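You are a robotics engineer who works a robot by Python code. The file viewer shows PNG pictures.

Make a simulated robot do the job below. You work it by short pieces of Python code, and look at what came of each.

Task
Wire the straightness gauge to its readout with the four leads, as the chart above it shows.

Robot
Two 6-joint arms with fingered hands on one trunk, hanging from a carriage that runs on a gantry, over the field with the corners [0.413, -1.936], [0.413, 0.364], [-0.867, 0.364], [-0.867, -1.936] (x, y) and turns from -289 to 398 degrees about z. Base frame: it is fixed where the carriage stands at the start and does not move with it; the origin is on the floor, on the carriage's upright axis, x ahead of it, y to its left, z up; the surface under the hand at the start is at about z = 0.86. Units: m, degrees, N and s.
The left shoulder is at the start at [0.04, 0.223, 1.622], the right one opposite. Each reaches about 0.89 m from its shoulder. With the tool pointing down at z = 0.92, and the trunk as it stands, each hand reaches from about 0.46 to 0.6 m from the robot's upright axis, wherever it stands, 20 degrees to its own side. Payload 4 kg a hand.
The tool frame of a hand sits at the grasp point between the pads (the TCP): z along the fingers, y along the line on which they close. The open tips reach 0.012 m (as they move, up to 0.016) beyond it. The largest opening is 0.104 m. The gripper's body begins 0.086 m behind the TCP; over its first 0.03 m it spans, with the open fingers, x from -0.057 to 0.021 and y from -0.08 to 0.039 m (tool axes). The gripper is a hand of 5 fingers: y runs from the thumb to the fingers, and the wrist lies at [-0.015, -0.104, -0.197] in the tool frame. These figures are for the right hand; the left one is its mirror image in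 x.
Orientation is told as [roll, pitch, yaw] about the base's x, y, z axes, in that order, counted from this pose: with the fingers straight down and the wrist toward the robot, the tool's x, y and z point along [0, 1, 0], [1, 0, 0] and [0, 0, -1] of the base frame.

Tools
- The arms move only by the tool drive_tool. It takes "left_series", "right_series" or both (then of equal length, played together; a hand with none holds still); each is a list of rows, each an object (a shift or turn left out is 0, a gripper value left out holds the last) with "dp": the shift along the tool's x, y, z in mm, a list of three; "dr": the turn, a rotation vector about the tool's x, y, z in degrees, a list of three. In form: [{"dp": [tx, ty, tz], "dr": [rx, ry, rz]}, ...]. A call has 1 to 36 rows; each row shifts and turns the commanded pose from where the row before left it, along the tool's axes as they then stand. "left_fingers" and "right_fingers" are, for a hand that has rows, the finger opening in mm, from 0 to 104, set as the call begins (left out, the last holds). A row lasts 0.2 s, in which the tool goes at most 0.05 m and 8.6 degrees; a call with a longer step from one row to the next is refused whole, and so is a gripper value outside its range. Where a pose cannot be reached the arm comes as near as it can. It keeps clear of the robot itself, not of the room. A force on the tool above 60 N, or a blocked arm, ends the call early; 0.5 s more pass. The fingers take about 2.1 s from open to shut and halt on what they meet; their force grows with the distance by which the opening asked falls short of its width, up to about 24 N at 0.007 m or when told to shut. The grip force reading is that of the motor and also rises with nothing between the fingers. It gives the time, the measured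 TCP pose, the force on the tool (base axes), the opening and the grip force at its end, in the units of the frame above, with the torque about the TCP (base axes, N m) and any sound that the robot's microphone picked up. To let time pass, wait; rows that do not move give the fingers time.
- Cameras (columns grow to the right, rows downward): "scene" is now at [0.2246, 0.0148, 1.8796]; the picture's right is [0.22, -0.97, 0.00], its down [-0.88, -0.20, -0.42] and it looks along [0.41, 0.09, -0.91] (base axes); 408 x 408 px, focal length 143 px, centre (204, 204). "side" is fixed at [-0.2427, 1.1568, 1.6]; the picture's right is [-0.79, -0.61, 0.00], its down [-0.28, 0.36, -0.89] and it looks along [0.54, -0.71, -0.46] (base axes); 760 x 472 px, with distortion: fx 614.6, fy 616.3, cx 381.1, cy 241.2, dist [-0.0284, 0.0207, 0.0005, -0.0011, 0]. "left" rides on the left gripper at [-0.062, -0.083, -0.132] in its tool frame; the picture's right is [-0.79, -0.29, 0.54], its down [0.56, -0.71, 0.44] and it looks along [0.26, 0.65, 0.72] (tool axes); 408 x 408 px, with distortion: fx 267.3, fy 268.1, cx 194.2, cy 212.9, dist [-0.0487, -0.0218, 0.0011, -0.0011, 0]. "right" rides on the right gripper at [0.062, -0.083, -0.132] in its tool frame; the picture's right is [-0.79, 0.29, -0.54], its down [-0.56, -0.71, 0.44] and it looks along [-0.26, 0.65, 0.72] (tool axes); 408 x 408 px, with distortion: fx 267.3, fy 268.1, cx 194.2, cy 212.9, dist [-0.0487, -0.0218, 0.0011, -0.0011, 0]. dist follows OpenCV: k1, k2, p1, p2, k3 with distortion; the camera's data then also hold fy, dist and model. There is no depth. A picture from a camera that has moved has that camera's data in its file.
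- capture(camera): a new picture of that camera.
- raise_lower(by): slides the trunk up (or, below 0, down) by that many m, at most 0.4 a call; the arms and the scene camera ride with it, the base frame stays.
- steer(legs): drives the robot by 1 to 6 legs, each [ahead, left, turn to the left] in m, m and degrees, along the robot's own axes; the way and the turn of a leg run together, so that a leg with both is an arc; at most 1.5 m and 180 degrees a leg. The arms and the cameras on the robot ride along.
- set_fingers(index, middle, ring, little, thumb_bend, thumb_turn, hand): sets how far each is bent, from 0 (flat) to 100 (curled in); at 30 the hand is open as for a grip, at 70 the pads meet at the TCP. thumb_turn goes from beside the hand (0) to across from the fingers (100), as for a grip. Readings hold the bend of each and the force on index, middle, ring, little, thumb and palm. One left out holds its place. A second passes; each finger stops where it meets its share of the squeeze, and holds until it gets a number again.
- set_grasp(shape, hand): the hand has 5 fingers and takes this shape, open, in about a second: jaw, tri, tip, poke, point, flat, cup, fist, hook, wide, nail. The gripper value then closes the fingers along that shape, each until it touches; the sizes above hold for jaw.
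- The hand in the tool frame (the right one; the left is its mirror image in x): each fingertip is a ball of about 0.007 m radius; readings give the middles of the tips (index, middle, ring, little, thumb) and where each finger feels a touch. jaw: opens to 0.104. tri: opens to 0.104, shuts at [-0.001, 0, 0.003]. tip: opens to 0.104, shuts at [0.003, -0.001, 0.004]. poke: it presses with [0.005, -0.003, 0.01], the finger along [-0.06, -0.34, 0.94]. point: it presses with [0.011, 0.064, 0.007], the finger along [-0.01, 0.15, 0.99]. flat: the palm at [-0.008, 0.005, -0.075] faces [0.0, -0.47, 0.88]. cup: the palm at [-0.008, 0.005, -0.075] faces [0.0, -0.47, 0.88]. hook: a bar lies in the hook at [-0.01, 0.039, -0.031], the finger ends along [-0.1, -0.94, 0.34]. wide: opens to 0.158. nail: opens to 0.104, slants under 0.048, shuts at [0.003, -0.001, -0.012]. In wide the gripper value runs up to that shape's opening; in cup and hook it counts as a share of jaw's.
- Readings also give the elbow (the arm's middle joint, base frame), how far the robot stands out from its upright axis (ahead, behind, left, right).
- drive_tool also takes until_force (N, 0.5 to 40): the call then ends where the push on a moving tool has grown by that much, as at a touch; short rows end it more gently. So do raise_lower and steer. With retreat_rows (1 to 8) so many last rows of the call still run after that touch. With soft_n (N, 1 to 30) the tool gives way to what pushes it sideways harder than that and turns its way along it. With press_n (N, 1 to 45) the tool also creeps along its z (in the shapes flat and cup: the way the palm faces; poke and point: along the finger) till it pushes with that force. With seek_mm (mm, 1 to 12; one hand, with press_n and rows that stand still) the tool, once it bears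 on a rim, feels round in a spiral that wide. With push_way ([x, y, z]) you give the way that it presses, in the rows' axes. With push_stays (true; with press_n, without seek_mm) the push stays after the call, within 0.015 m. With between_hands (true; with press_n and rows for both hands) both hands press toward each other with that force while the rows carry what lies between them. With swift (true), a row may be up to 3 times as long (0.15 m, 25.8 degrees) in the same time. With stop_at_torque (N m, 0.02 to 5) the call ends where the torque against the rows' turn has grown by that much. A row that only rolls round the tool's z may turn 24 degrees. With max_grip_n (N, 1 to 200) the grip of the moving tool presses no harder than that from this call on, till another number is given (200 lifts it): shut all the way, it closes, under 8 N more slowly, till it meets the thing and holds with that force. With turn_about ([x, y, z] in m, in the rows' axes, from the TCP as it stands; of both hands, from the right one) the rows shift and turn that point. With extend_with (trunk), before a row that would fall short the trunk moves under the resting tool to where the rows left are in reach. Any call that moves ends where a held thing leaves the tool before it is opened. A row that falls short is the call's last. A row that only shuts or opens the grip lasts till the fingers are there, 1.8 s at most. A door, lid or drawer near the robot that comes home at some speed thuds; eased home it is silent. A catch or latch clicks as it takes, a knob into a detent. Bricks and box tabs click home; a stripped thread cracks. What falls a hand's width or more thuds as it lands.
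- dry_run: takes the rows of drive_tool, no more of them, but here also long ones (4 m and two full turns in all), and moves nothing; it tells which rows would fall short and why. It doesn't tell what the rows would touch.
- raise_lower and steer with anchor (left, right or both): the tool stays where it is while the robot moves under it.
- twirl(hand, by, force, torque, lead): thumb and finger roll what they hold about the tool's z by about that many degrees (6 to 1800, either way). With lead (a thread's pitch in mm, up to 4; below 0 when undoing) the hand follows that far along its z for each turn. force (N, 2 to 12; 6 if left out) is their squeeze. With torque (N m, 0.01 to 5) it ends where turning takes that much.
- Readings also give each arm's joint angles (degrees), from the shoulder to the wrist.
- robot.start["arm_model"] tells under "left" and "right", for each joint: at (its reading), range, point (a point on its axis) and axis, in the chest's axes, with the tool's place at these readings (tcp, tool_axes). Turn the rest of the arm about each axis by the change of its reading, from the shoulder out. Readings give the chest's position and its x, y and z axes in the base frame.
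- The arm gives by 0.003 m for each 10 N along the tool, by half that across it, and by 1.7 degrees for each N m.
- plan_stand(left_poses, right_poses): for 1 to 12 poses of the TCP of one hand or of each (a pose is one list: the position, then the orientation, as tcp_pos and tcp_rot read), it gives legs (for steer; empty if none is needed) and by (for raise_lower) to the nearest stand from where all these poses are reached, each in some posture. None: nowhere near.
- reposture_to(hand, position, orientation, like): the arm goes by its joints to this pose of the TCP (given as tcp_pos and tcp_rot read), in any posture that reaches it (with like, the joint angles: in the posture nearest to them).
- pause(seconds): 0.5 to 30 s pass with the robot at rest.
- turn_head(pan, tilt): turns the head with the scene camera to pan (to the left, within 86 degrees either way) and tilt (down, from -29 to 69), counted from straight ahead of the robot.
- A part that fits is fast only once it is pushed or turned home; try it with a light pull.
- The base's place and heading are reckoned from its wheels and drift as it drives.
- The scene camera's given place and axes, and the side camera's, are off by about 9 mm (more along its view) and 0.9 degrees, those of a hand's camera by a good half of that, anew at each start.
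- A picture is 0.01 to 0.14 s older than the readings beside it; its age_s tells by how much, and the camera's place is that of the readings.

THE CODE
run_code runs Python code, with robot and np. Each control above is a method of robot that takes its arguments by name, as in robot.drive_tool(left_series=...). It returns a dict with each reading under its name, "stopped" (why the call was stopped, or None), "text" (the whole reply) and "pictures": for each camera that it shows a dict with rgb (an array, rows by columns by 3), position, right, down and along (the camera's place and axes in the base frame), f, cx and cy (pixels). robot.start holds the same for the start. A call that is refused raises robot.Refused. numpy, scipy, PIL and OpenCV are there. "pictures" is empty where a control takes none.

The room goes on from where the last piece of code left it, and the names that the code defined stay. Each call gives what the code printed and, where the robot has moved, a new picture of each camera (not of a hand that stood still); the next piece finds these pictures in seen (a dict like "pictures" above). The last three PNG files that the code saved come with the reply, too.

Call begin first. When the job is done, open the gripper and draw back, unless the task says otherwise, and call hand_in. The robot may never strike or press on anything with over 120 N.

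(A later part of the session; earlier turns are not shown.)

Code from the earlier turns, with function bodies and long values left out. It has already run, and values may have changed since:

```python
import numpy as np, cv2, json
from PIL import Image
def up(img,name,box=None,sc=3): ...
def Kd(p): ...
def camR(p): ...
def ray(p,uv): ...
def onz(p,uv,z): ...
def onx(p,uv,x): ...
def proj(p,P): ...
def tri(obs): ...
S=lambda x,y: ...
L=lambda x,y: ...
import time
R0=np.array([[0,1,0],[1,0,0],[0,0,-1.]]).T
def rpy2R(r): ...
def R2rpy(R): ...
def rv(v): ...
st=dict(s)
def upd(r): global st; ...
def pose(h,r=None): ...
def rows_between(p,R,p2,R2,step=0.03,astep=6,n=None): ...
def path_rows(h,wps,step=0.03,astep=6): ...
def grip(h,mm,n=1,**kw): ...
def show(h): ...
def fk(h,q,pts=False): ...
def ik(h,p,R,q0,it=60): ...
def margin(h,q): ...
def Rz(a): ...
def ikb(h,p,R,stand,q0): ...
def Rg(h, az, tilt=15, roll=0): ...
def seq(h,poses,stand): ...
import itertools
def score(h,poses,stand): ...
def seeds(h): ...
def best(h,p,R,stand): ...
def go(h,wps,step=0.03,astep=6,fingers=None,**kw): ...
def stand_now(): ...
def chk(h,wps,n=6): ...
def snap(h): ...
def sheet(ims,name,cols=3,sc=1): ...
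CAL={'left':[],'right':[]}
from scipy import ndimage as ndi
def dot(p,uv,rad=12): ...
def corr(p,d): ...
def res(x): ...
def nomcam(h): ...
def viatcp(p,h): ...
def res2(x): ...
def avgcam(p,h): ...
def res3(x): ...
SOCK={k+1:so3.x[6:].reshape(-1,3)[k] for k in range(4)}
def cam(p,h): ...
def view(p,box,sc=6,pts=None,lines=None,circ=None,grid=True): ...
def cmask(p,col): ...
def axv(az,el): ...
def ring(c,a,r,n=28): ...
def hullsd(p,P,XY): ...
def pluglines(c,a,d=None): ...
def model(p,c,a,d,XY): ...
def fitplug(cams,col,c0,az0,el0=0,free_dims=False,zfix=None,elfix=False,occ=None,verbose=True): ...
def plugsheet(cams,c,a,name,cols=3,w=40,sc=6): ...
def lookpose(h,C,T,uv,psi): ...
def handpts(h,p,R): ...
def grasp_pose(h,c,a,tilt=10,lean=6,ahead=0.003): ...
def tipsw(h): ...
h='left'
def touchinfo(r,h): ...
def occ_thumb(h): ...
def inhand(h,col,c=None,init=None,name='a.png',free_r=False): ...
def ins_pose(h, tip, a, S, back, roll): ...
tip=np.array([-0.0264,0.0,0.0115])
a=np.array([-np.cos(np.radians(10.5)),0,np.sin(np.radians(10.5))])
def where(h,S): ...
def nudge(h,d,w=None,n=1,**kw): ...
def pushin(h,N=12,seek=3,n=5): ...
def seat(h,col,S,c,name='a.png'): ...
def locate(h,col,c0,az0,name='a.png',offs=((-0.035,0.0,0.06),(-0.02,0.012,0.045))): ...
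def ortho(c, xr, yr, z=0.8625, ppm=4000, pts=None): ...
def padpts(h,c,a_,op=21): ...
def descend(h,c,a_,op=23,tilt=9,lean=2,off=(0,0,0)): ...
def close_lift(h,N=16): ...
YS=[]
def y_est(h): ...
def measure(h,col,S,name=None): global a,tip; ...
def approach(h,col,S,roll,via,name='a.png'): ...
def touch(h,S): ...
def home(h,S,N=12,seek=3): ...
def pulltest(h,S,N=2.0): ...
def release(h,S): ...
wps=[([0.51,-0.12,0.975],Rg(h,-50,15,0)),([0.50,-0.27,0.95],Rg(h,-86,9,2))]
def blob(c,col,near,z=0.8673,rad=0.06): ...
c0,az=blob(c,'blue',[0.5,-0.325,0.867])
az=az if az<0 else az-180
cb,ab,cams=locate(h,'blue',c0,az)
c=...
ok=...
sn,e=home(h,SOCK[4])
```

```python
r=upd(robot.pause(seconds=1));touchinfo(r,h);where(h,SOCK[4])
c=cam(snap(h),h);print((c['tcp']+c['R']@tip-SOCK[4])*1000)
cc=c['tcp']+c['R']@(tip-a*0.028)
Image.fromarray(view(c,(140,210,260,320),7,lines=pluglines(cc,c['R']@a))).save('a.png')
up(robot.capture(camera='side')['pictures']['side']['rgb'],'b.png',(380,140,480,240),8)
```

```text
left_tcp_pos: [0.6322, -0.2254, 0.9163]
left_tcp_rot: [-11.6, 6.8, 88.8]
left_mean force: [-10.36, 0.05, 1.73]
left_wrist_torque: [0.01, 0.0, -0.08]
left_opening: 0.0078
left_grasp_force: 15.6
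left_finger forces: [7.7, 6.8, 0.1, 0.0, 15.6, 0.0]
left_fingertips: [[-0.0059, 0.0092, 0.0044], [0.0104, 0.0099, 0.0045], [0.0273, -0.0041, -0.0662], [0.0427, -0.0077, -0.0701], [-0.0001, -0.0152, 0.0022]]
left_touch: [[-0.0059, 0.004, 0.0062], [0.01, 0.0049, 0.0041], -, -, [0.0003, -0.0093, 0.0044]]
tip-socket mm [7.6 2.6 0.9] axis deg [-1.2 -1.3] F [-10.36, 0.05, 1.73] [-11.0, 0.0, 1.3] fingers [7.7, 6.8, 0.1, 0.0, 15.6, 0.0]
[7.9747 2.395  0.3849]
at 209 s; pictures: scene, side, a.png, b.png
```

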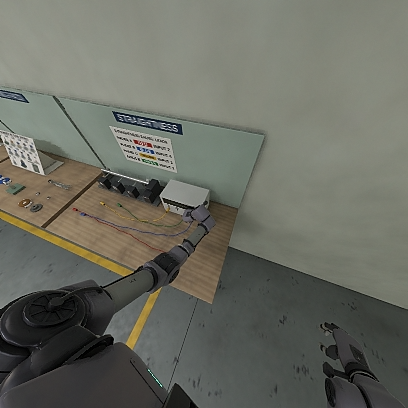

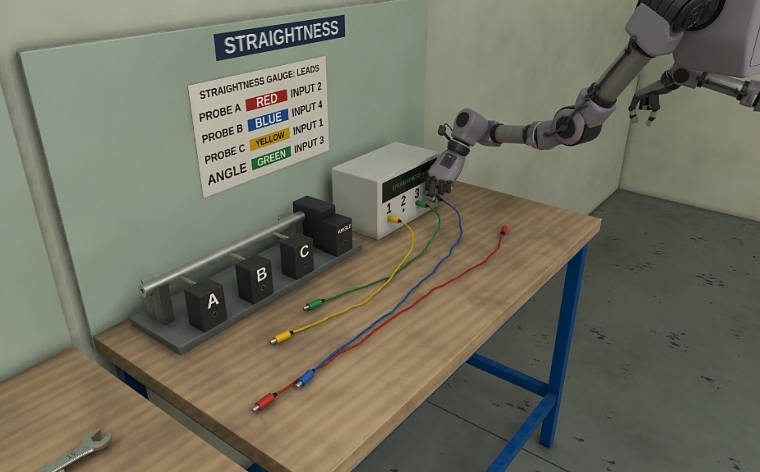

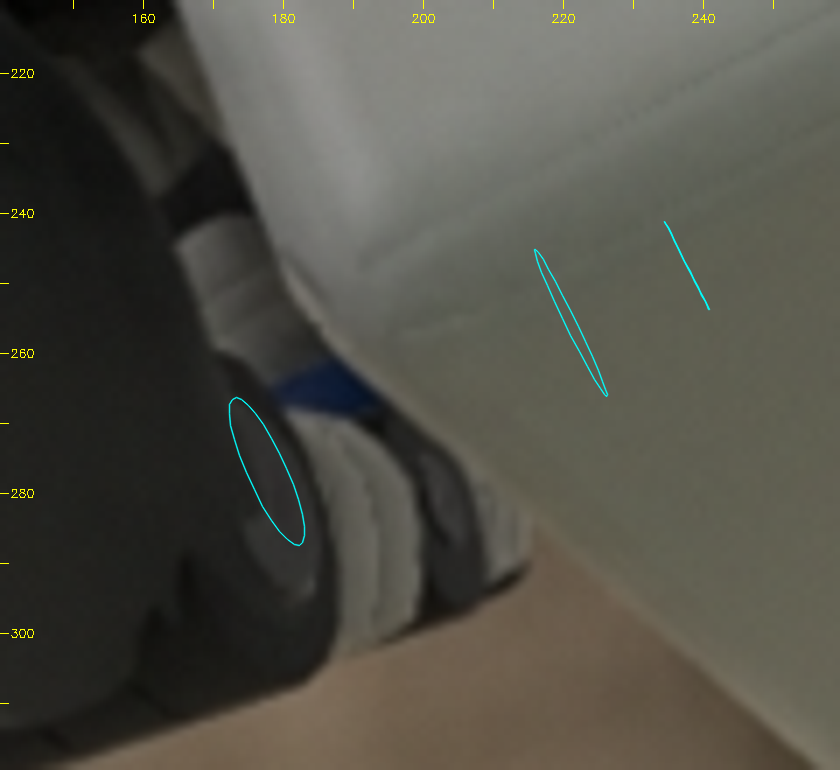

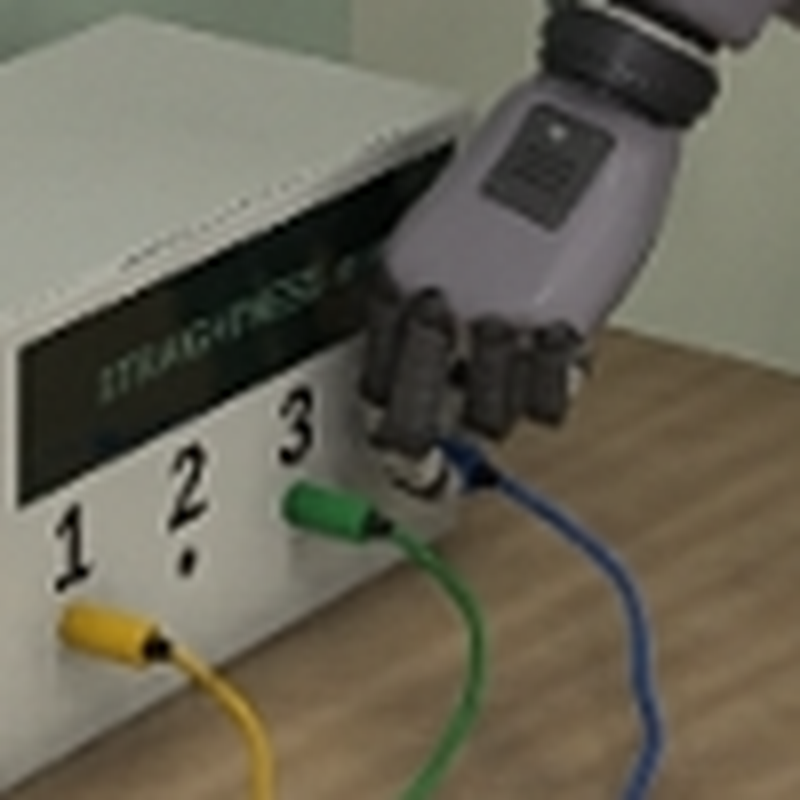

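```python
for i in range(5):
    nudge(h,[-2.5,0,0],n=2);r=upd(robot.pause(seconds=0.5));where(h,SOCK[4])
    if r[h+'_mean force'][0]>4: break
if r[h+'_mean force'][0]<1.5:
    nudge(h,[-35,0,0],n=6);upd(robot.pause(seconds=0.5));YS.clear()
    e,c=measure(h,'blue',SOCK[4],'a.png')
    for k in (2,4):
        u=proj(c,SOCK[k])[0];d=dot(c,u,9)[0];print(k,u,d)
    Image.fromarray(view(c,(180,160,340,300),6,lines=[ring(SOCK[4],np.array([1.,0,0]),0.005)])).save('b.png')
```

```text
tip-socket mm [7.6 2.3 1.8] axis deg [-1.4 -1.2] F [-6.28, -0.81, -0.48] [-6.5, -1.0, -0.8] fingers [7.2, 6.5, 0.0, 0.0, 14.6, 0.1]
tip-socket mm [7.2 2.3 2.1] axis deg [-1.4 -0.9] F [-2.26, -1.33, -0.5] [-2.4, -1.4, 0.1] fingers [6.6, 6.9, 0.0, 0.0, 15.2, 0.0]
tip-socket mm [7.5 1.2 1.6] axis deg [-1.4 -0.9] F [0.7, -1.87, -2.04] [1.4, -3.1, -0.7] fingers [6.2, 6.7, 0.1, 0.1, 14.9, 0.0]
tip-socket mm [6.2 1.6 3.8] axis deg [-1.4 -0.6] F [6.22, -2.78, -1.97] [5.9, -3.1, -3.0] fingers [5.6, 6.8, 0.0, 0.0, 14.1, 0.0]
at 214 s; pictures: scene, side
```

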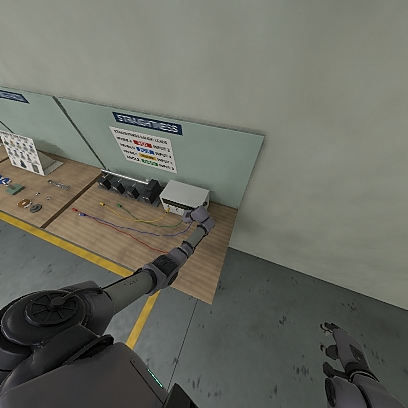

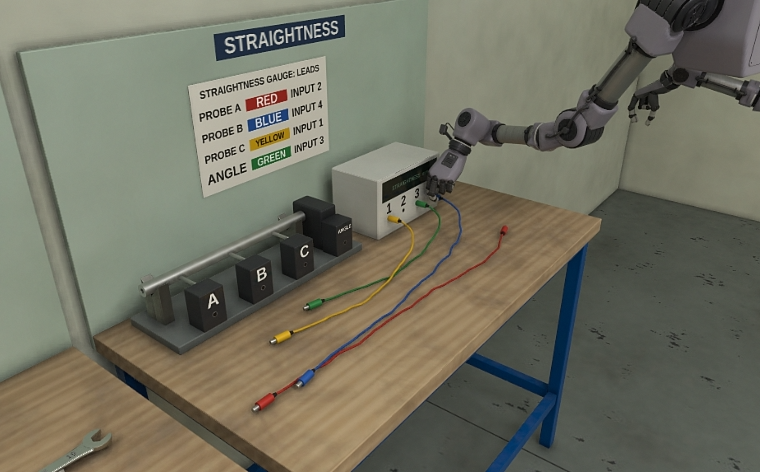

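```python
nudge(h,[4,-1.5,-1.0],n=3);upd(robot.pause(seconds=0.5));where(h,SOCK[4])
r=pushin(h,17,0,n=15);touchinfo(r,h);where(h,SOCK[4])
```

```text
tip-socket mm [7.3 0.6 3.3] axis deg [-1.3 -0.8] F [0.84, -0.45, 0.28] [1.5, -0.2, 0.4] fingers [7.2, 7.5, 0.0, 0.1, 15.2, 0.0]
left_tcp_pos: [0.6389, -0.2265, 0.9175]
left_tcp_rot: [-11.3, 6.7, 88.9]
left_mean force: [-13.15, 0.13, 4.93]
left_wrist_torque: [-0.07, 0.06, 0.06]
left_opening: 0.0081
left_grasp_force: 16.0
left_finger forces: [10.3, 5.7, 0.0, 0.1, 17.1, 0.0]
left_fingertips: [[-0.0058, 0.0076, 0.0044], [0.0107, 0.009, 0.0035], [0.0273, -0.0041, -0.0662], [0.0427, -0.0077, -0.0701], [0.0032, -0.016, 0.0025]]
left_touch: [[-0.0071, 0.0038, 0.0058], [0.0102, 0.004, 0.0045], -, -, [0.003, -0.0108, 0.0044]]
heard: snap
tip-socket mm [14.3  1.5  1.9] axis deg [-1.1 -1.6] F [-13.15, 0.13, 4.93] [-15.9, 0.2, 5.4] fingers [10.3, 5.7, 0.0, 0.1, 17.1, 0.0]
at 218 s; pictures: scene, left, side
```

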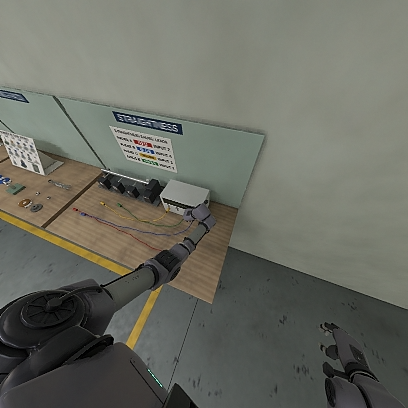

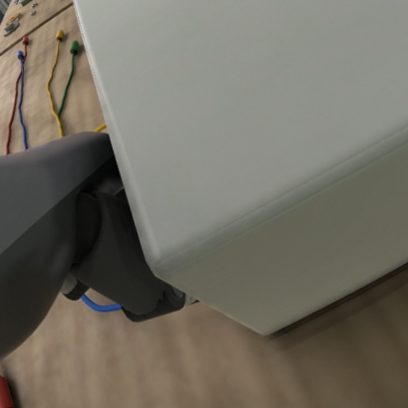

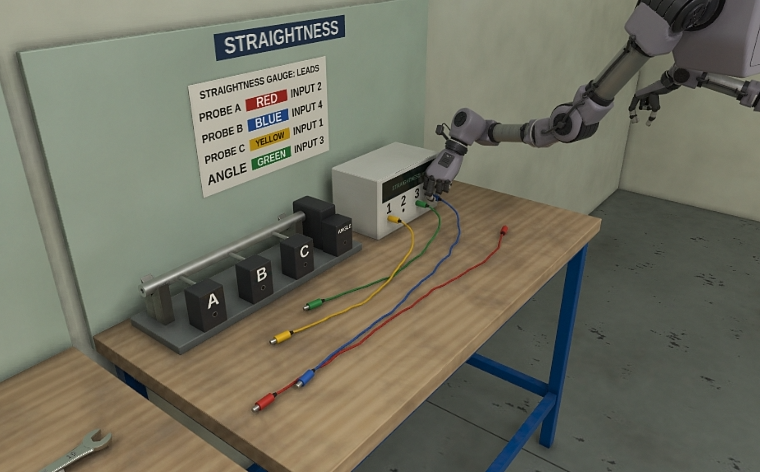

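```python
nudge(h,[-5,0,0],n=3)
if release(h,SOCK[4]):
    r=go(h,[([0.56,-0.21,0.975],Rg(h,-25,30,-10))]);upd(robot.pause(seconds=0.5))
    c5=cam(snap(h),h);seat(h,'blue',SOCK[4],c5)
    u=proj(c5,SOCK[2])[0];print(u,dot(c5,u,9)[0])
```

```text
-0.1 [-7.41, 0.1, 2.27] | -0.5 [-4.58, 0.14, 2.34] | -0.8 [0.14, -0.42, -0.43] | -1.1 [1.42, 0.25, -0.19] | -1.5 [2.74, -1.07, -0.48] | 
tip-socket mm [13.4  1.6  2.2] axis deg [-1.3 -0.9] F [-1.86, -1.02, 2.77] [-1.1, -0.5, 2.5] fingers [7.3, 5.8, 0.0, 0.1, 14.4, 0.1]
[0.4, 0.0, 0.0, 0.1, 0.0, 0.0] 0.0307
blue [ 637.38 -232.32  908.91    0.31   -0.      7.5    32.  ] rms 0.114
front of body - face, mm: [-0.2 -0.3 -0. ]
[190.5046 160.8524] [190.6998 161.7305]
at 232 s; pictures: scene, left, side, a.png
```

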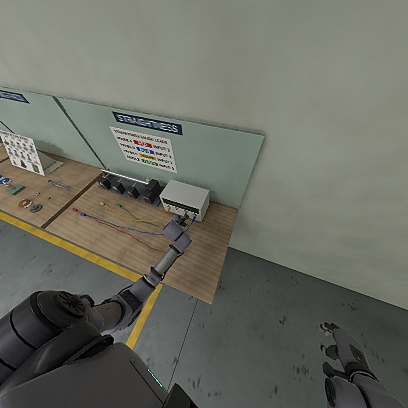

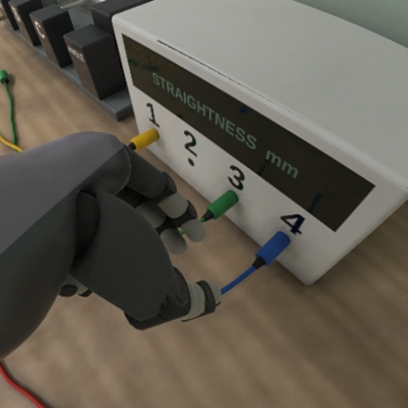

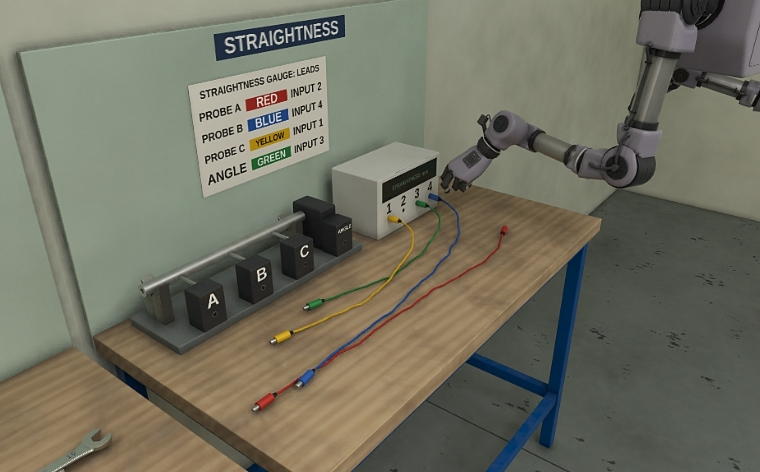

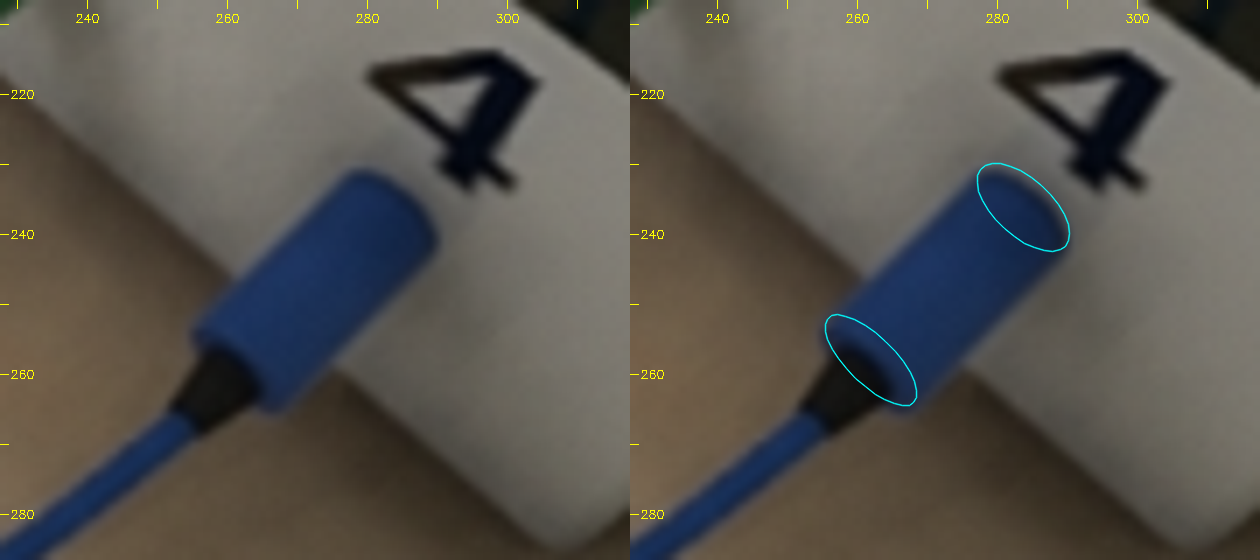

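```python
wps=[([0.48,-0.21,0.975],Rg(h,-50,15,0)),([0.42,-0.19,0.95],Rg(h,-80,9,2))];print(chk(h,wps))
r=go(h,wps);upd(robot.pause(seconds=0.5))
c=cam(snap(h),h);c0,az=blob(c,'red',[0.41,-0.235,0.867]);az=az if az<0 else az-180;print(c0,az)
cr,ar,cams=locate(h,'red',c0,az)
```

```text
[(True, 29, [-15.0, 6.0, 0.0, 111.0, -20.0, -65.0, 66.0]), (True, 28, [-29.0, 17.0, 0.0, 116.0, -3.0, -49.0, 42.0])]
[ 0.4117 -0.2367  0.8673] -72.72317005899521
red [ 410.98 -236.3   867.3   -72.96    0.      7.53   32.  ] rms 0.096
at 238 s; pictures: scene, left, side, a.png
```

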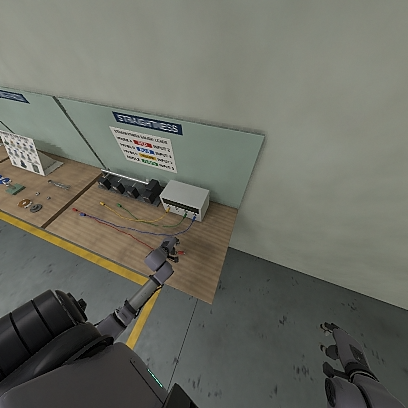

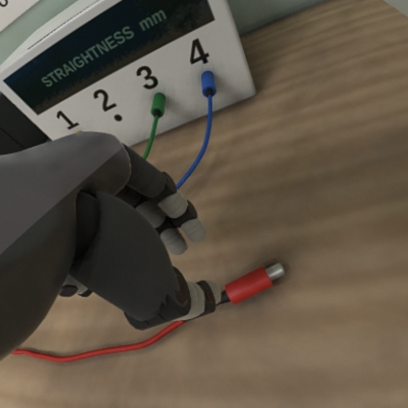

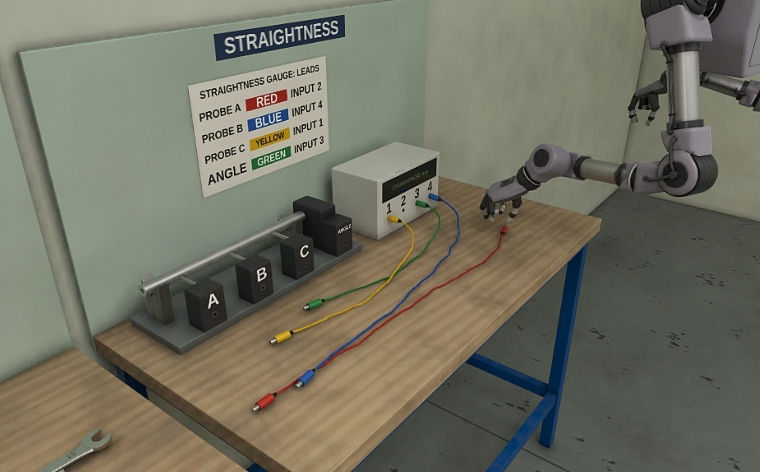

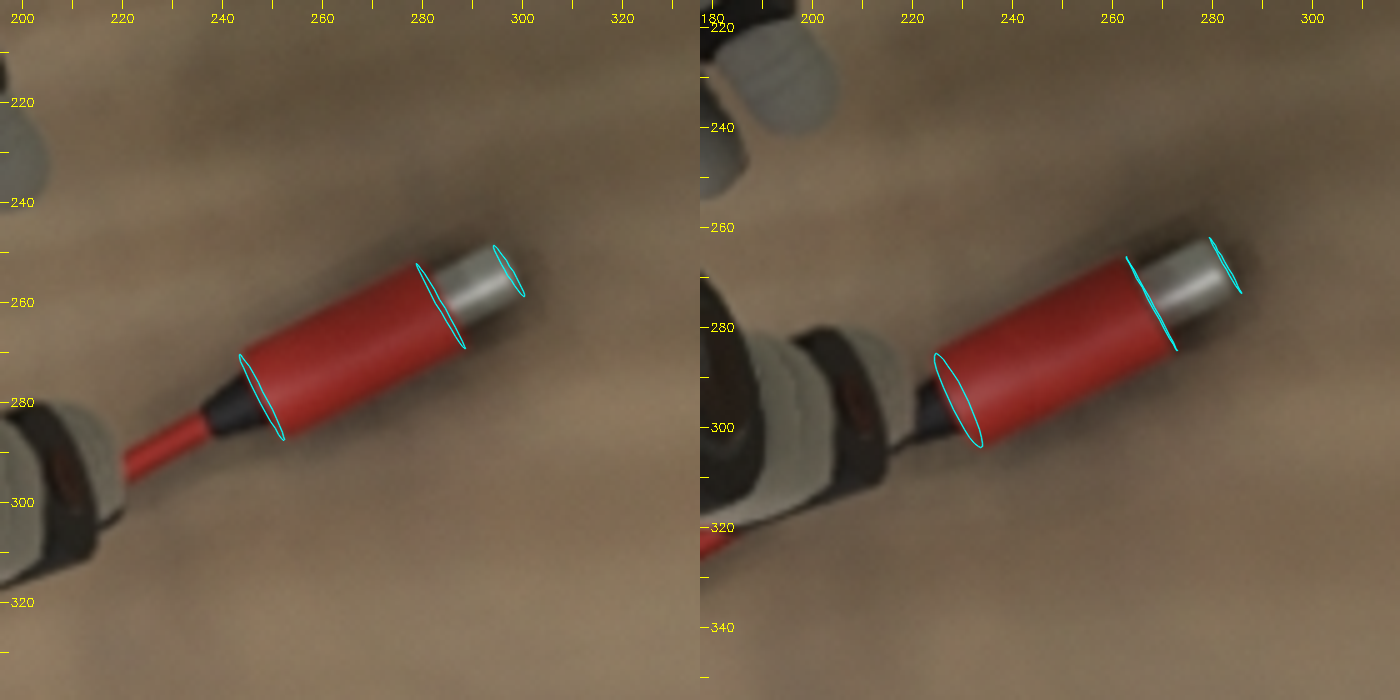

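```python
ok=descend(h,cr,ar,24)
if ok:
    close_lift(h);YS.clear();e,c=measure(h,'red',SOCK[2],'b.png')
    ok=min(st[h+'_finger forces'][:2])>3 and abs(tip[0]+0.026)<0.004
if ok: ok=approach(h,'red',SOCK[2],6,[([0.47,-0.16,0.94],Rg(h,-40,9,-3)),([0.55,-0.102,0.935],Rg(h,-5,10,-6))])
if ok: e=touch(h,SOCK[2])
```

```text
[(True, 25, [-25.0, 2.0, 0.0, 105.0, -18.0, -43.0, 45.0]), (True, 25, [-24.0, 2.0, 0.0, 99.0, -20.0, -39.0, 47.0])]
STOPPED: stopped in row 9 (left hand): the force on the tool changed by as much as was asked; the commanded pose now lies on the row's line, as far along as the tool got
at [ 0.4095 -0.2356  0.8742] aim [ 0.4105 -0.2352  0.8705] [0.0, 0.0, 0.1, 0.1, 0.6, 0.1] ['left_touch: [-, -, -, -, [0.0065, -0.0221, 0.0121]]']
left_tcp_pos: [0.4097, -0.2356, 0.8744]
left_tcp_rot: [-9.0, -2.1, 17.0]
left_mean force: [0.43, -0.28, 0.44]
left_wrist_torque: [-0.02, 0.01, -0.02]
left_opening: 0.0108
left_grasp_force: 16.0
left_finger forces: [7.1, 7.5, 0.1, 0.0, 13.8, 0.0]
left_fingertips: [[-0.0065, 0.0133, 0.0047], [0.0099, 0.013, 0.0042], [0.0264, -0.0066, -0.0624], [0.0419, -0.0103, -0.0667], [0.0003, -0.0126, 0.0031]]
left_touch: [[-0.0071, 0.0084, 0.0052], [0.0095, 0.0091, 0.005], -, -, [0.0005, -0.007, 0.0037]]
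[7.1, 7.1, 0.0, 0.1, 14.1, 0.0] 0.0108
in hand [0.35 0.38 5.8  9.27 0.2  7.5 ] tip [-27.3   0.5  10.3] rms 0.065
 cam-avg tip-socket [-234.5 -161.5    7.4] axis [-54.8  -0.3]
[(True, 26, [-14.0, 11.0, 0.0, 104.0, -19.0, -70.0, 76.0]), (True, 31, [5.0, 15.0, 0.0, 82.0, -17.0, -84.0, 104.0]), (True, 31, [14.0, 14.0, 0.0, 67.0, -19.0, -81.0, 108.0]), (True, 35, [26.0, 13.0, 0.0, 50.0, -21.0, -74.0, 108.0])]
[-0.62, -0.11, -0.2]
in hand [0.42 0.38 6.01 9.25 0.32 7.49] tip [-27.2   0.5  10.5] rms 0.078
 cam-avg tip-socket [-40.7  -0.7   0.2] axis [-0.1 -0. ]
in hand [0.56 0.39 6.11 9.13 0.3  7.5 ] tip [-27.1   0.5  10.6] rms 0.072
 cam-avg tip-socket [-6.  -0.6  1. ] axis [-0.2  0.2]
tip-socket mm [-6.2  1.2  0.5] axis deg [0.3 0.1] F [-0.62, -0.11, -0.2] [-0.1, 0.3, -0.2] fingers [7.8, 6.6, 0.0, 0.1, 14.8, 0.1]
STOPPED: stopped in row 7 (left hand): the force on the tool changed by as much as was asked; the commanded pose now lies on the row's line, as far along as the tool got
None
tip-socket mm [ 0.2  1.1 -1.1] axis deg [0.3 0. ] F [-0.62, -0.11, -0.2] [-1.5, -0.7, -0.2] fingers [8.0, 6.3, 0.0, 0.0, 14.8, 0.1]
at 255 s; pictures: scene, left, side, b.png, a.png
```

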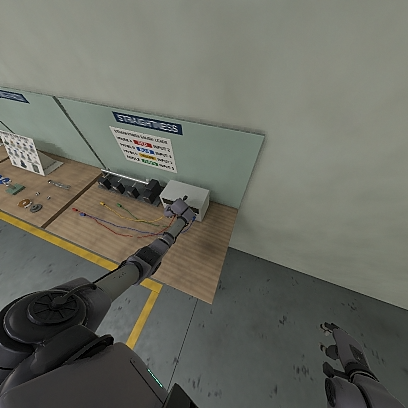

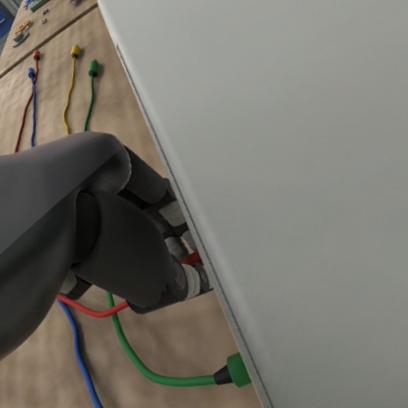

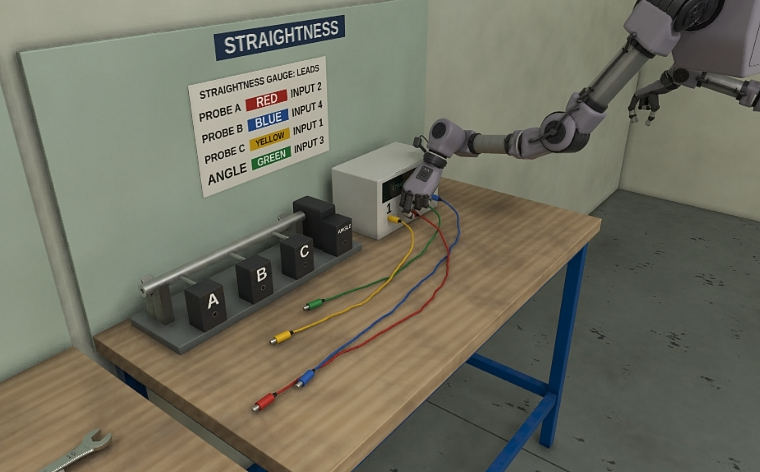

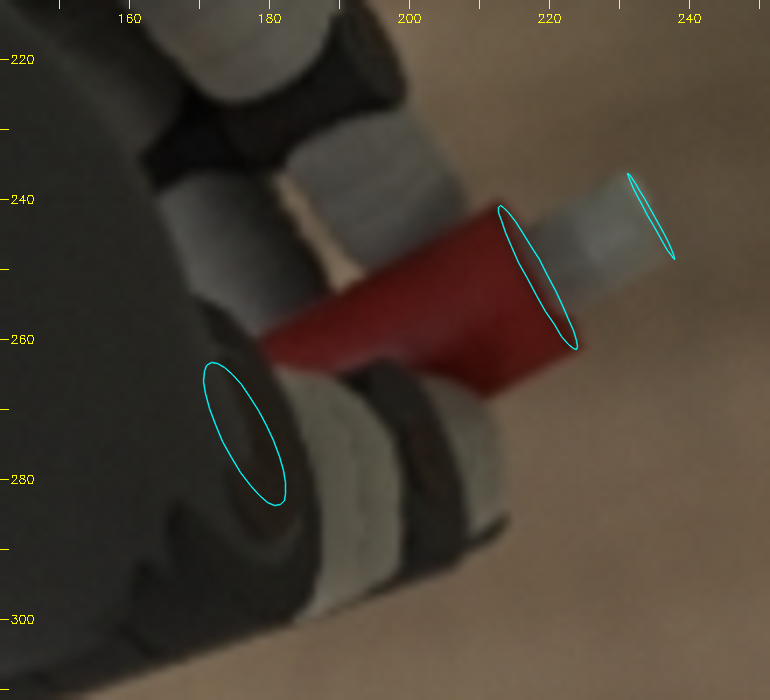

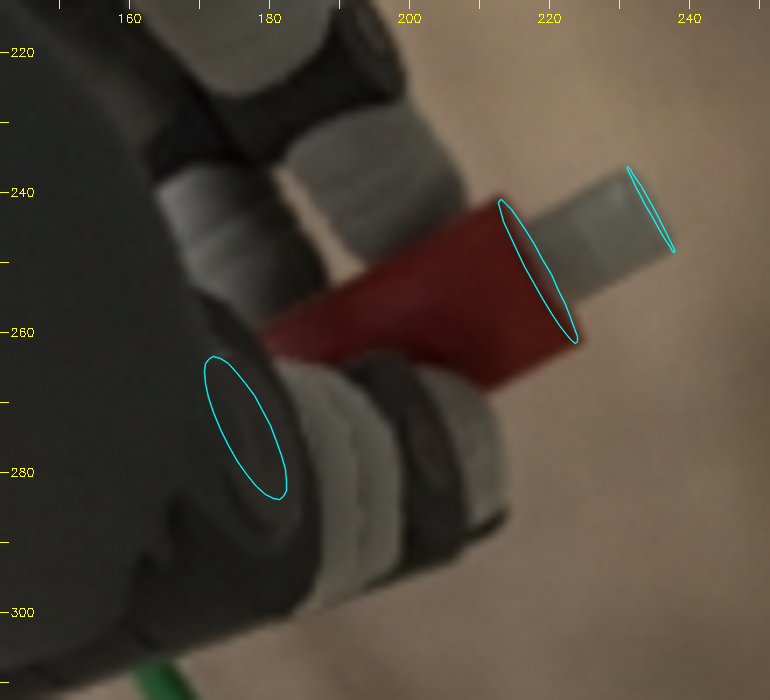

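```python
nudge(h,[-3,-0.8,1.3],n=2);where(h,SOCK[2]);e=touch(h,SOCK[2])
sn,e=home(h,SOCK[2],15,3)
if sn and e[0]>9 and release(h,SOCK[2]):
    r=go(h,[([0.56,-0.09,0.975],Rg(h,-25,30,-10))]);upd(robot.pause(seconds=0.5))
    c5=cam(snap(h),h);seat(h,'red',SOCK[2],c5)
```

```text
tip-socket mm [-2.3 -0.2  0.4] axis deg [0.3 0.2] F [-0.62, -0.11, -0.2] [-0.2, -0.8, -0.3] fingers [8.1, 6.5, 0.1, 0.0, 14.7, 0.1]
STOPPED: stopped in row 8 (left hand): the force on the tool changed by as much as was asked; the commanded pose now lies on the row's line, as far along as the tool got
None
tip-socket mm [ 2.4 -0.4  0.1] axis deg [0.3 0.1] F [-0.62, -0.11, -0.2] [-0.4, -1.9, 0.8] fingers [7.3, 6.5, 0.0, 0.0, 14.3, 0.1]
STOPPED: stopped in row 5 (left hand): it sank and bears again, or is held from two sides; the commanded pose is now the measured one
['the left tool went since the first touch: [0.0045, 0.0008, -0.0007]']
tip-socket mm [ 6.7  1.9 -2.3] axis deg [ 0.5 -0.6] F [-5.84, -0.36, 0.85] [-7.3, -0.7, 1.6] fingers [7.5, 6.4, 0.1, 0.0, 15.1, 0.1]
at 261 s; pictures: scene, left, side
```

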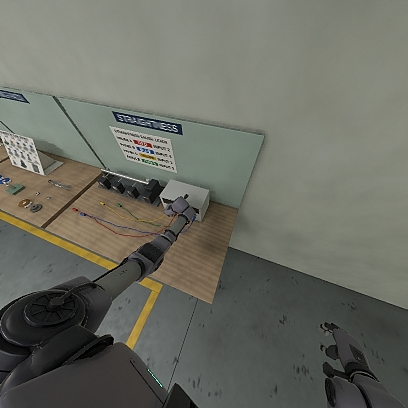

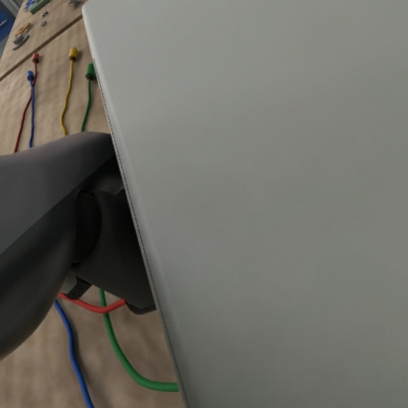

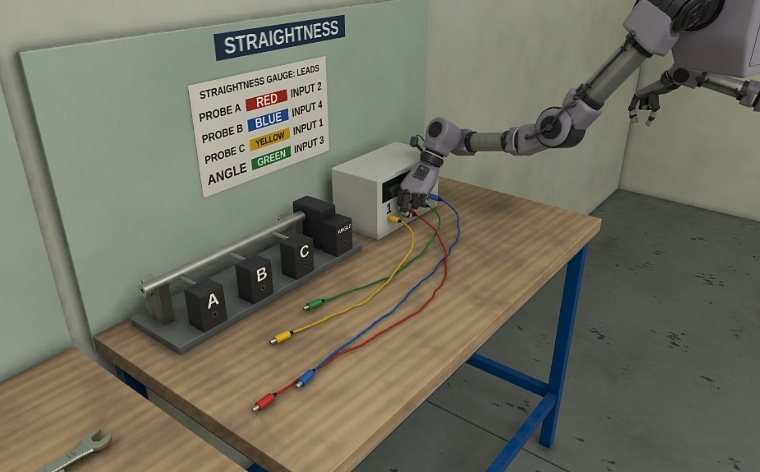

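```python
nudge(h,[0,-1.0,1.2]);upd(robot.pause(seconds=0.5));where(h,SOCK[2])
r=pushin(h,15,0,n=12);print(r.get('heard'),'snap' in r['text']);e=where(h,SOCK[2])
if 'snap' in r['text'] and e[0]>9:
    nudge(h,[-4,0,0],n=3)
    if release(h,SOCK[2]):
        r=go(h,[([0.56,-0.09,0.975],Rg(h,-25,30,-10))]);upd(robot.pause(seconds=0.5))
        c5=cam(snap(h),h);seat(h,'red',SOCK[2],c5)
```

```text
tip-socket mm [ 6.7  0.8 -0.1] axis deg [ 0.5 -0.7] F [-6.69, -0.25, 0.08] [-7.5, -0.4, 0.5] fingers [7.9, 5.6, 0.0, 0.0, 13.7, 0.1]
snap True
tip-socket mm [12.1  0.8 -0.9] axis deg [ 0.5 -1. ] F [-11.81, -0.7, 2.68] [-14.4, -1.3, 3.6] fingers [7.6, 6.3, 0.1, 0.0, 15.7, 0.0]
-0.1 [-7.83, -0.27, 1.73] | -0.9 [-3.43, 0.2, 0.14] | -1.6 [0.29, 0.27, -2.05] | -1.9 [2.14, -0.46, -2.99] | 
tip-socket mm [11.6 -0.6 -0.2] axis deg [ 0.4 -0.6] F [-3.15, -0.21, 0.78] [-3.4, -0.9, 0.2] fingers [7.7, 6.1, 0.1, 0.0, 14.1, 0.0]
[0.0, 0.1, 0.0, 0.0, 0.1, 0.1] 0.0312
red [ 637.44 -101.02  909.44    0.66   -0.      7.48   31.99] rms 0.168
front of body - face, mm: [ 0.3 -0.1 -0. ]
at 277 s; pictures: scene, left, side, a.png
```

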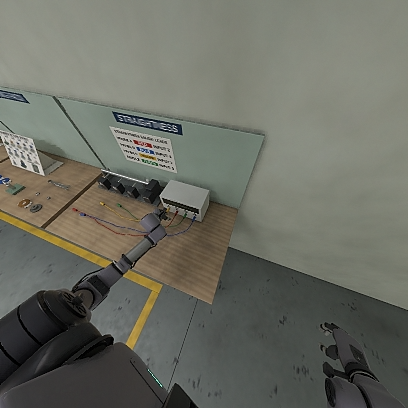

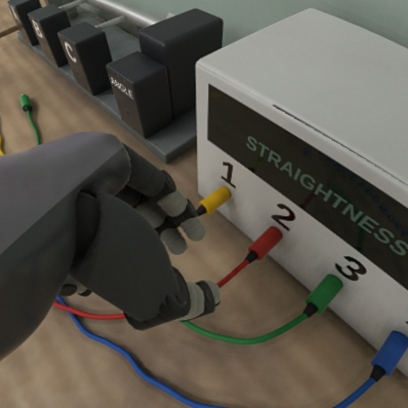

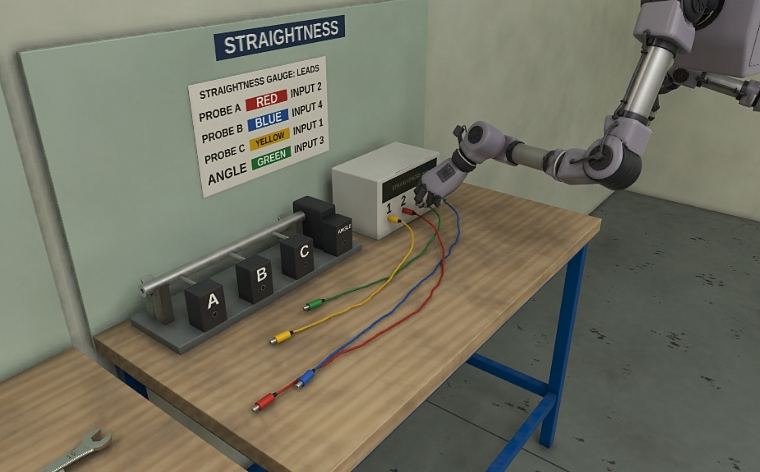

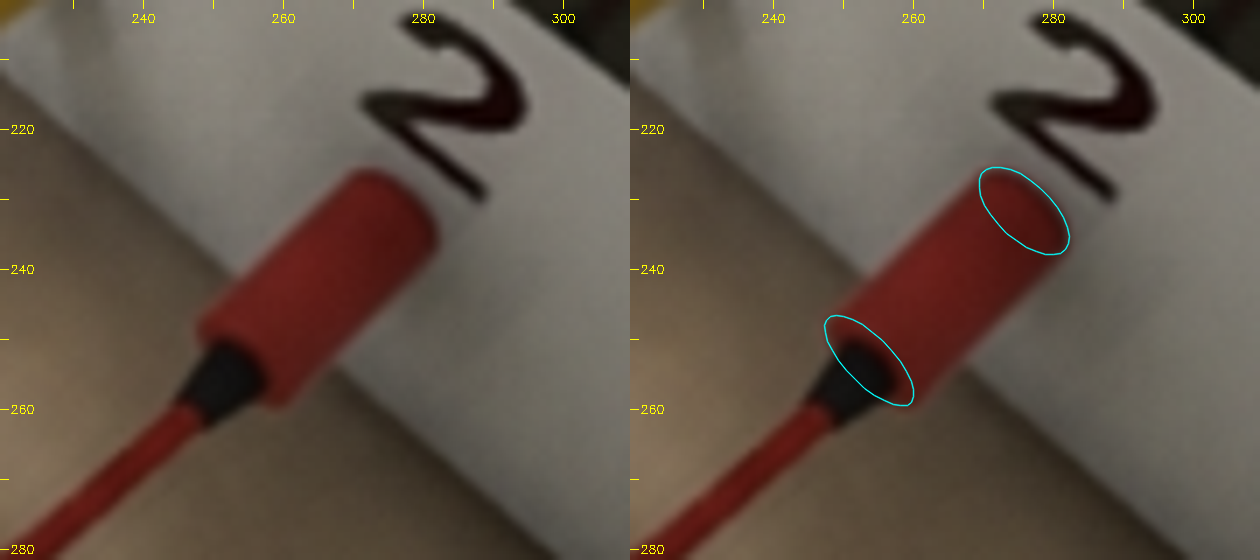

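```python
sd=stand_now();Rc=Rz(sd[2])
park=np.array([sd[0],sd[1],0])+Rc@[0.40,0.28,0]+[0,0,1.10]
wps=[([0.50,-0.12,1.03],Rg(h,-50,15,0)),(park,Rc@R0)];print(chk(h,wps))
r=go(h,wps);show(h)
sp=robot.capture(camera='side')['pictures']['side']
for n,u in [('g',(314,304)),('y',(281,338)),('b',(307,377)),('r',(265,402))]: print(n,onz(sp,u,0.867))
h='right'
GS={'A':[0.653,0.545,0.91],'B':[0.653,0.416,0.91],'C':[0.653,0.289,0.91],'G':[0.653,0.152,0.91]}
PL={'G':[0.56,0.36,0.872],'C':[0.525,0.48,0.872],'B':[0.41,0.535,0.872],'A':[0.42,0.625,0.872]}
t=time.time();tab={}
stands=list(itertools.product([-0.02,0.04,0.10,0.16],[0.36],[30,40,50,60,70],[1.42,1.47,1.53]))
for k in 'GCBA':
    for roll in (15,28):
        S_=np.array(GS[k]);P_=np.array(PL[k])
        poses=[(P_,Rg(h,92,9,-2)),(P_+[0,-0.03,0.06],Rg(h,92,9,-2)),((P_+S_-[0.07,0,0])/2+[0,0,0.04],Rg(h,45,9,roll/2)),(S_-[0.07,0,0],Rg(h,0,10,roll)),(S_-[0.015,0,0],Rg(h,0,10,roll))]
        tab[k,roll]=[score(h,poses,s_)[0] for s_ in stands]
        o=np.argsort(tab[k,roll])[::-1][:4];print(k,roll,[(round(tab[k,roll][i]),stands[i]) for i in o])
m=np.min([np.maximum(tab[k,15],tab[k,28]) for k in 'GCBA'],0);o=np.argsort(m)[::-1][:4];print([(round(m[i]),stands[i]) for i in o],time.time()-t)
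```

```text
[(True, 26, [-20.0, 32.0, 0.0, 118.0, -1.0, -69.0, 79.0]), (True, 9, [-6.0, 4.0, 0.0, 135.0, 3.0, -91.0, 3.0])]
left tcp_pos=[0.4584, -0.2794, 1.1025] tcp_rot=[-0.3, -0.1, -15.1] ft_force=[0.2, 0.3, 0.6] wrist_torque=[0.02, -0.01, 0.0] opening=0.0311 grasp_force=0.1 finger forces=[0.0, 0.1, 0.0, 0.0, 0.0, 0.0] joint angles=[-6.2, 4.4, 0.0, 135.1, 3.6, -91.6, 3.0]
g [0.5645 0.3473 0.867 ]
y [0.5314 0.4792 0.867 ]
b [0.4067 0.5346 0.867 ]
r [0.4183 0.6277 0.867 ]
G 15 [(30, (-0.02, 0.36, 40, 1.53)), (26, (0.04, 0.36, 40, 1.53)), (26, (-0.02, 0.36, 40, 1.47)), (24, (0.04, 0.36, 40, 1.47))]
G 28 [(31, (-0.02, 0.36, 40, 1.47)), (30, (-0.02, 0.36, 40, 1.53)), (26, (0.04, 0.36, 40, 1.53)), (23, (0.04, 0.36, 40, 1.47))]
C 15 [(25, (-0.02, 0.36, 50, 1.53)), (19, (0.04, 0.36, 50, 1.53)), (18, (-0.02, 0.36, 50, 1.47)), (18, (-0.02, 0.36, 40, 1.53))]
C 28 [(25, (-0.02, 0.36, 50, 1.53)), (21, (-0.02, 0.36, 50, 1.47)), (19, (0.04, 0.36, 50, 1.53)), (18, (-0.02, 0.36, 40, 1.53))]
B 15 [(16, (-0.02, 0.36, 60, 1.53)), (13, (-0.02, 0.36, 60, 1.47)), (9, (-0.02, 0.36, 50, 1.53)), (9, (-0.02, 0.36, 70, 1.53))]
B 28 [(16, (-0.02, 0.36, 60, 1.53)), (13, (-0.02, 0.36, 60, 1.47)), (9, (-0.02, 0.36, 50, 1.53)), (8, (-0.02, 0.36, 60, 1.42))]
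A 15 [(14, (-0.02, 0.36, 70, 1.53)), (12, (-0.02, 0.36, 70, 1.47)), (12, (-0.02, 0.36, 60, 1.53)), (10, (0.04, 0.36, 70, 1.53))]
A 28 [(12, (-0.02, 0.36, 60, 1.53)), (10, (-0.02, 0.36, 70, 1.53)), (9, (-0.02, 0.36, 60, 1.47)), (7, (-0.02, 0.36, 70, 1.47))]
[(9, (-0.02, 0.36, 60, 1.53)), (5, (-0.02, 0.36, 50, 1.53)), (2, (0.04, 0.36, 60, 1.53)), (1, (-0.02, 0.36, 50, 1.47))] 12.437187910079956
at 281 s; pictures: scene, left, side
```

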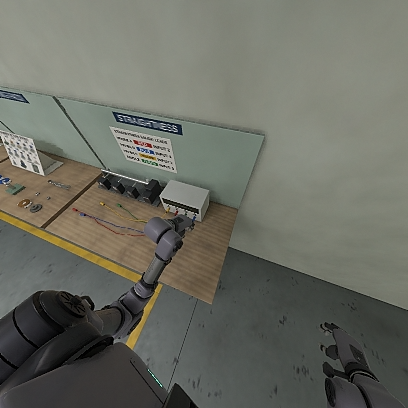

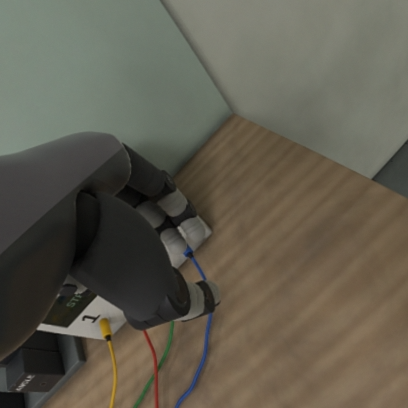

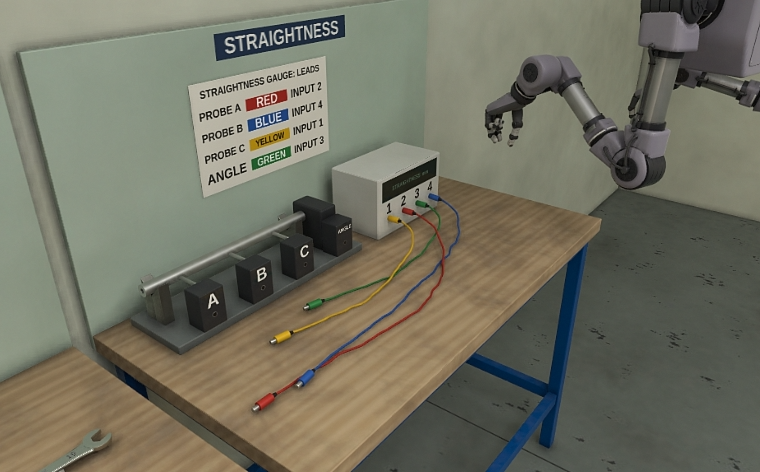

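```python
r=upd(robot.raise_lower(by=0.06))
x,y,hd=st['robot x, y, heading']
r=upd(robot.steer(legs=[[0,0,-hd],[-0.02-x,0.355-y,0],[0,0,45]]))
print(st['robot x, y, heading'],stand_now());show('right');show('left')
r=upd(robot.turn_head(pan=-45,tilt=58))
```

```text
[-0.0274, 0.3447, 45.1] (-0.0279, 0.3498, np.float64(45.145852326904475), 1.5308)
right tcp_pos=[0.4947, 0.3644, 1.1101] tcp_rot=[0.0, 0.0, 45.4] ft_force=[-0.5, -0.1, -0.5] wrist_torque=[0.01, 0.0, 0.01] opening=0.0306 grasp_force=0.0 finger forces=[0.1, 0.0, 0.1, 0.0, 0.0, 0.0] joint angles=[-21.2, 33.4, 0.0, 129.5, 18.4, -67.8, 21.9]
left tcp_pos=[0.0544, 0.8306, 1.1621] tcp_rot=[-0.3, -0.1, 44.9] ft_force=[0.3, -0.2, 0.8] wrist_torque=[0.0, -0.02, 0.0] opening=0.0311 grasp_force=0.1 finger forces=[0.1, 0.1, 0.1, 0.0, 0.0, 0.0] joint angles=[-6.3, 4.7, 0.0, 135.4, 3.9, -91.8, 3.4]
at 291 s; pictures: scene, right, left, side
```

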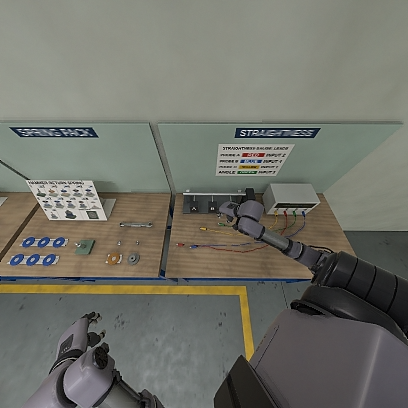

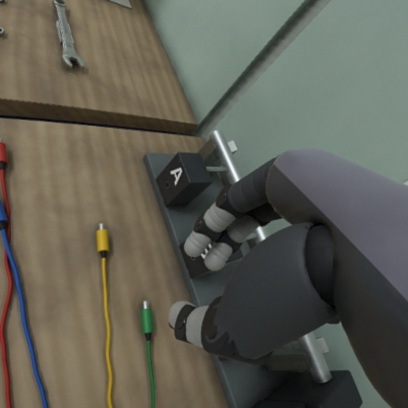

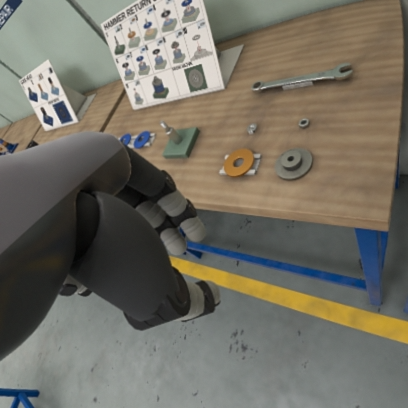

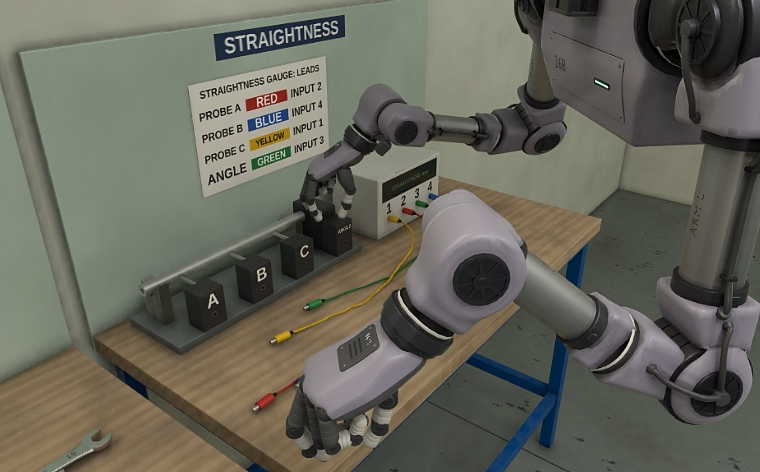

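```python
h='right'
cal=[([0.50,0.30,0.99],Rg(h,90,15,0)),([0.49,0.24,1.0],Rg(h,80,5,-15)),([0.51,0.33,0.96],Rg(h,60,25,0)),([0.53,0.30,0.95],Rg(h,45,35,0)),([0.54,0.32,0.94],Rg(h,25,30,15)),([0.56,0.29,0.93],Rg(h,0,28,20)),([0.55,0.22,0.94],Rg(h,15,20,30)),([0.52,0.20,0.96],Rg(h,35,42,25)),([0.55,0.14,0.94],Rg(h,45,35,5)),([0.53,0.38,0.96],Rg(h,50,35,10))]
k=chk(h,cal)
for o in k: print(o)
if all(o[0] and o[1]>4 for o in k):
    for p,R in cal:
        r=go(h,[(p,R)])
        if r['stopped']: break
        upd(robot.pause(seconds=0.5));CAL[h].append(snap(h))
    sheet(CAL[h],'a.png',4,1.0)
```

```text
(True, 17, [-30.0, 23.0, 0.0, 109.0, -9.0, -47.0, 72.0])
(True, 31, [-35.0, 17.0, 0.0, 106.0, -42.0, -51.0, 92.0])
(True, 31, [-22.0, 8.0, 0.0, 96.0, -33.0, -50.0, 105.0])
(True, 32, [-22.0, 10.0, 0.0, 89.0, -45.0, -47.0, 134.0])
(True, 31, [-13.0, 8.0, 0.0, 89.0, -26.0, -65.0, 136.0])
(True, 17, [-7.0, 11.0, 0.0, 84.0, -19.0, -76.0, 155.0])
(True, 20, [-24.0, 32.0, 0.0, 97.0, 13.0, -64.0, 142.0])
(True, 13, [-40.0, 30.0, 0.0, 97.0, -17.0, -37.0, 159.0])
(True, 14, [-38.0, 33.0, 0.0, 85.0, -34.0, -33.0, 156.0])
(True, 25, [-15.0, 6.0, 0.0, 92.0, -30.0, -49.0, 117.0])
at 311 s; pictures: scene, right, side, a.png
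```

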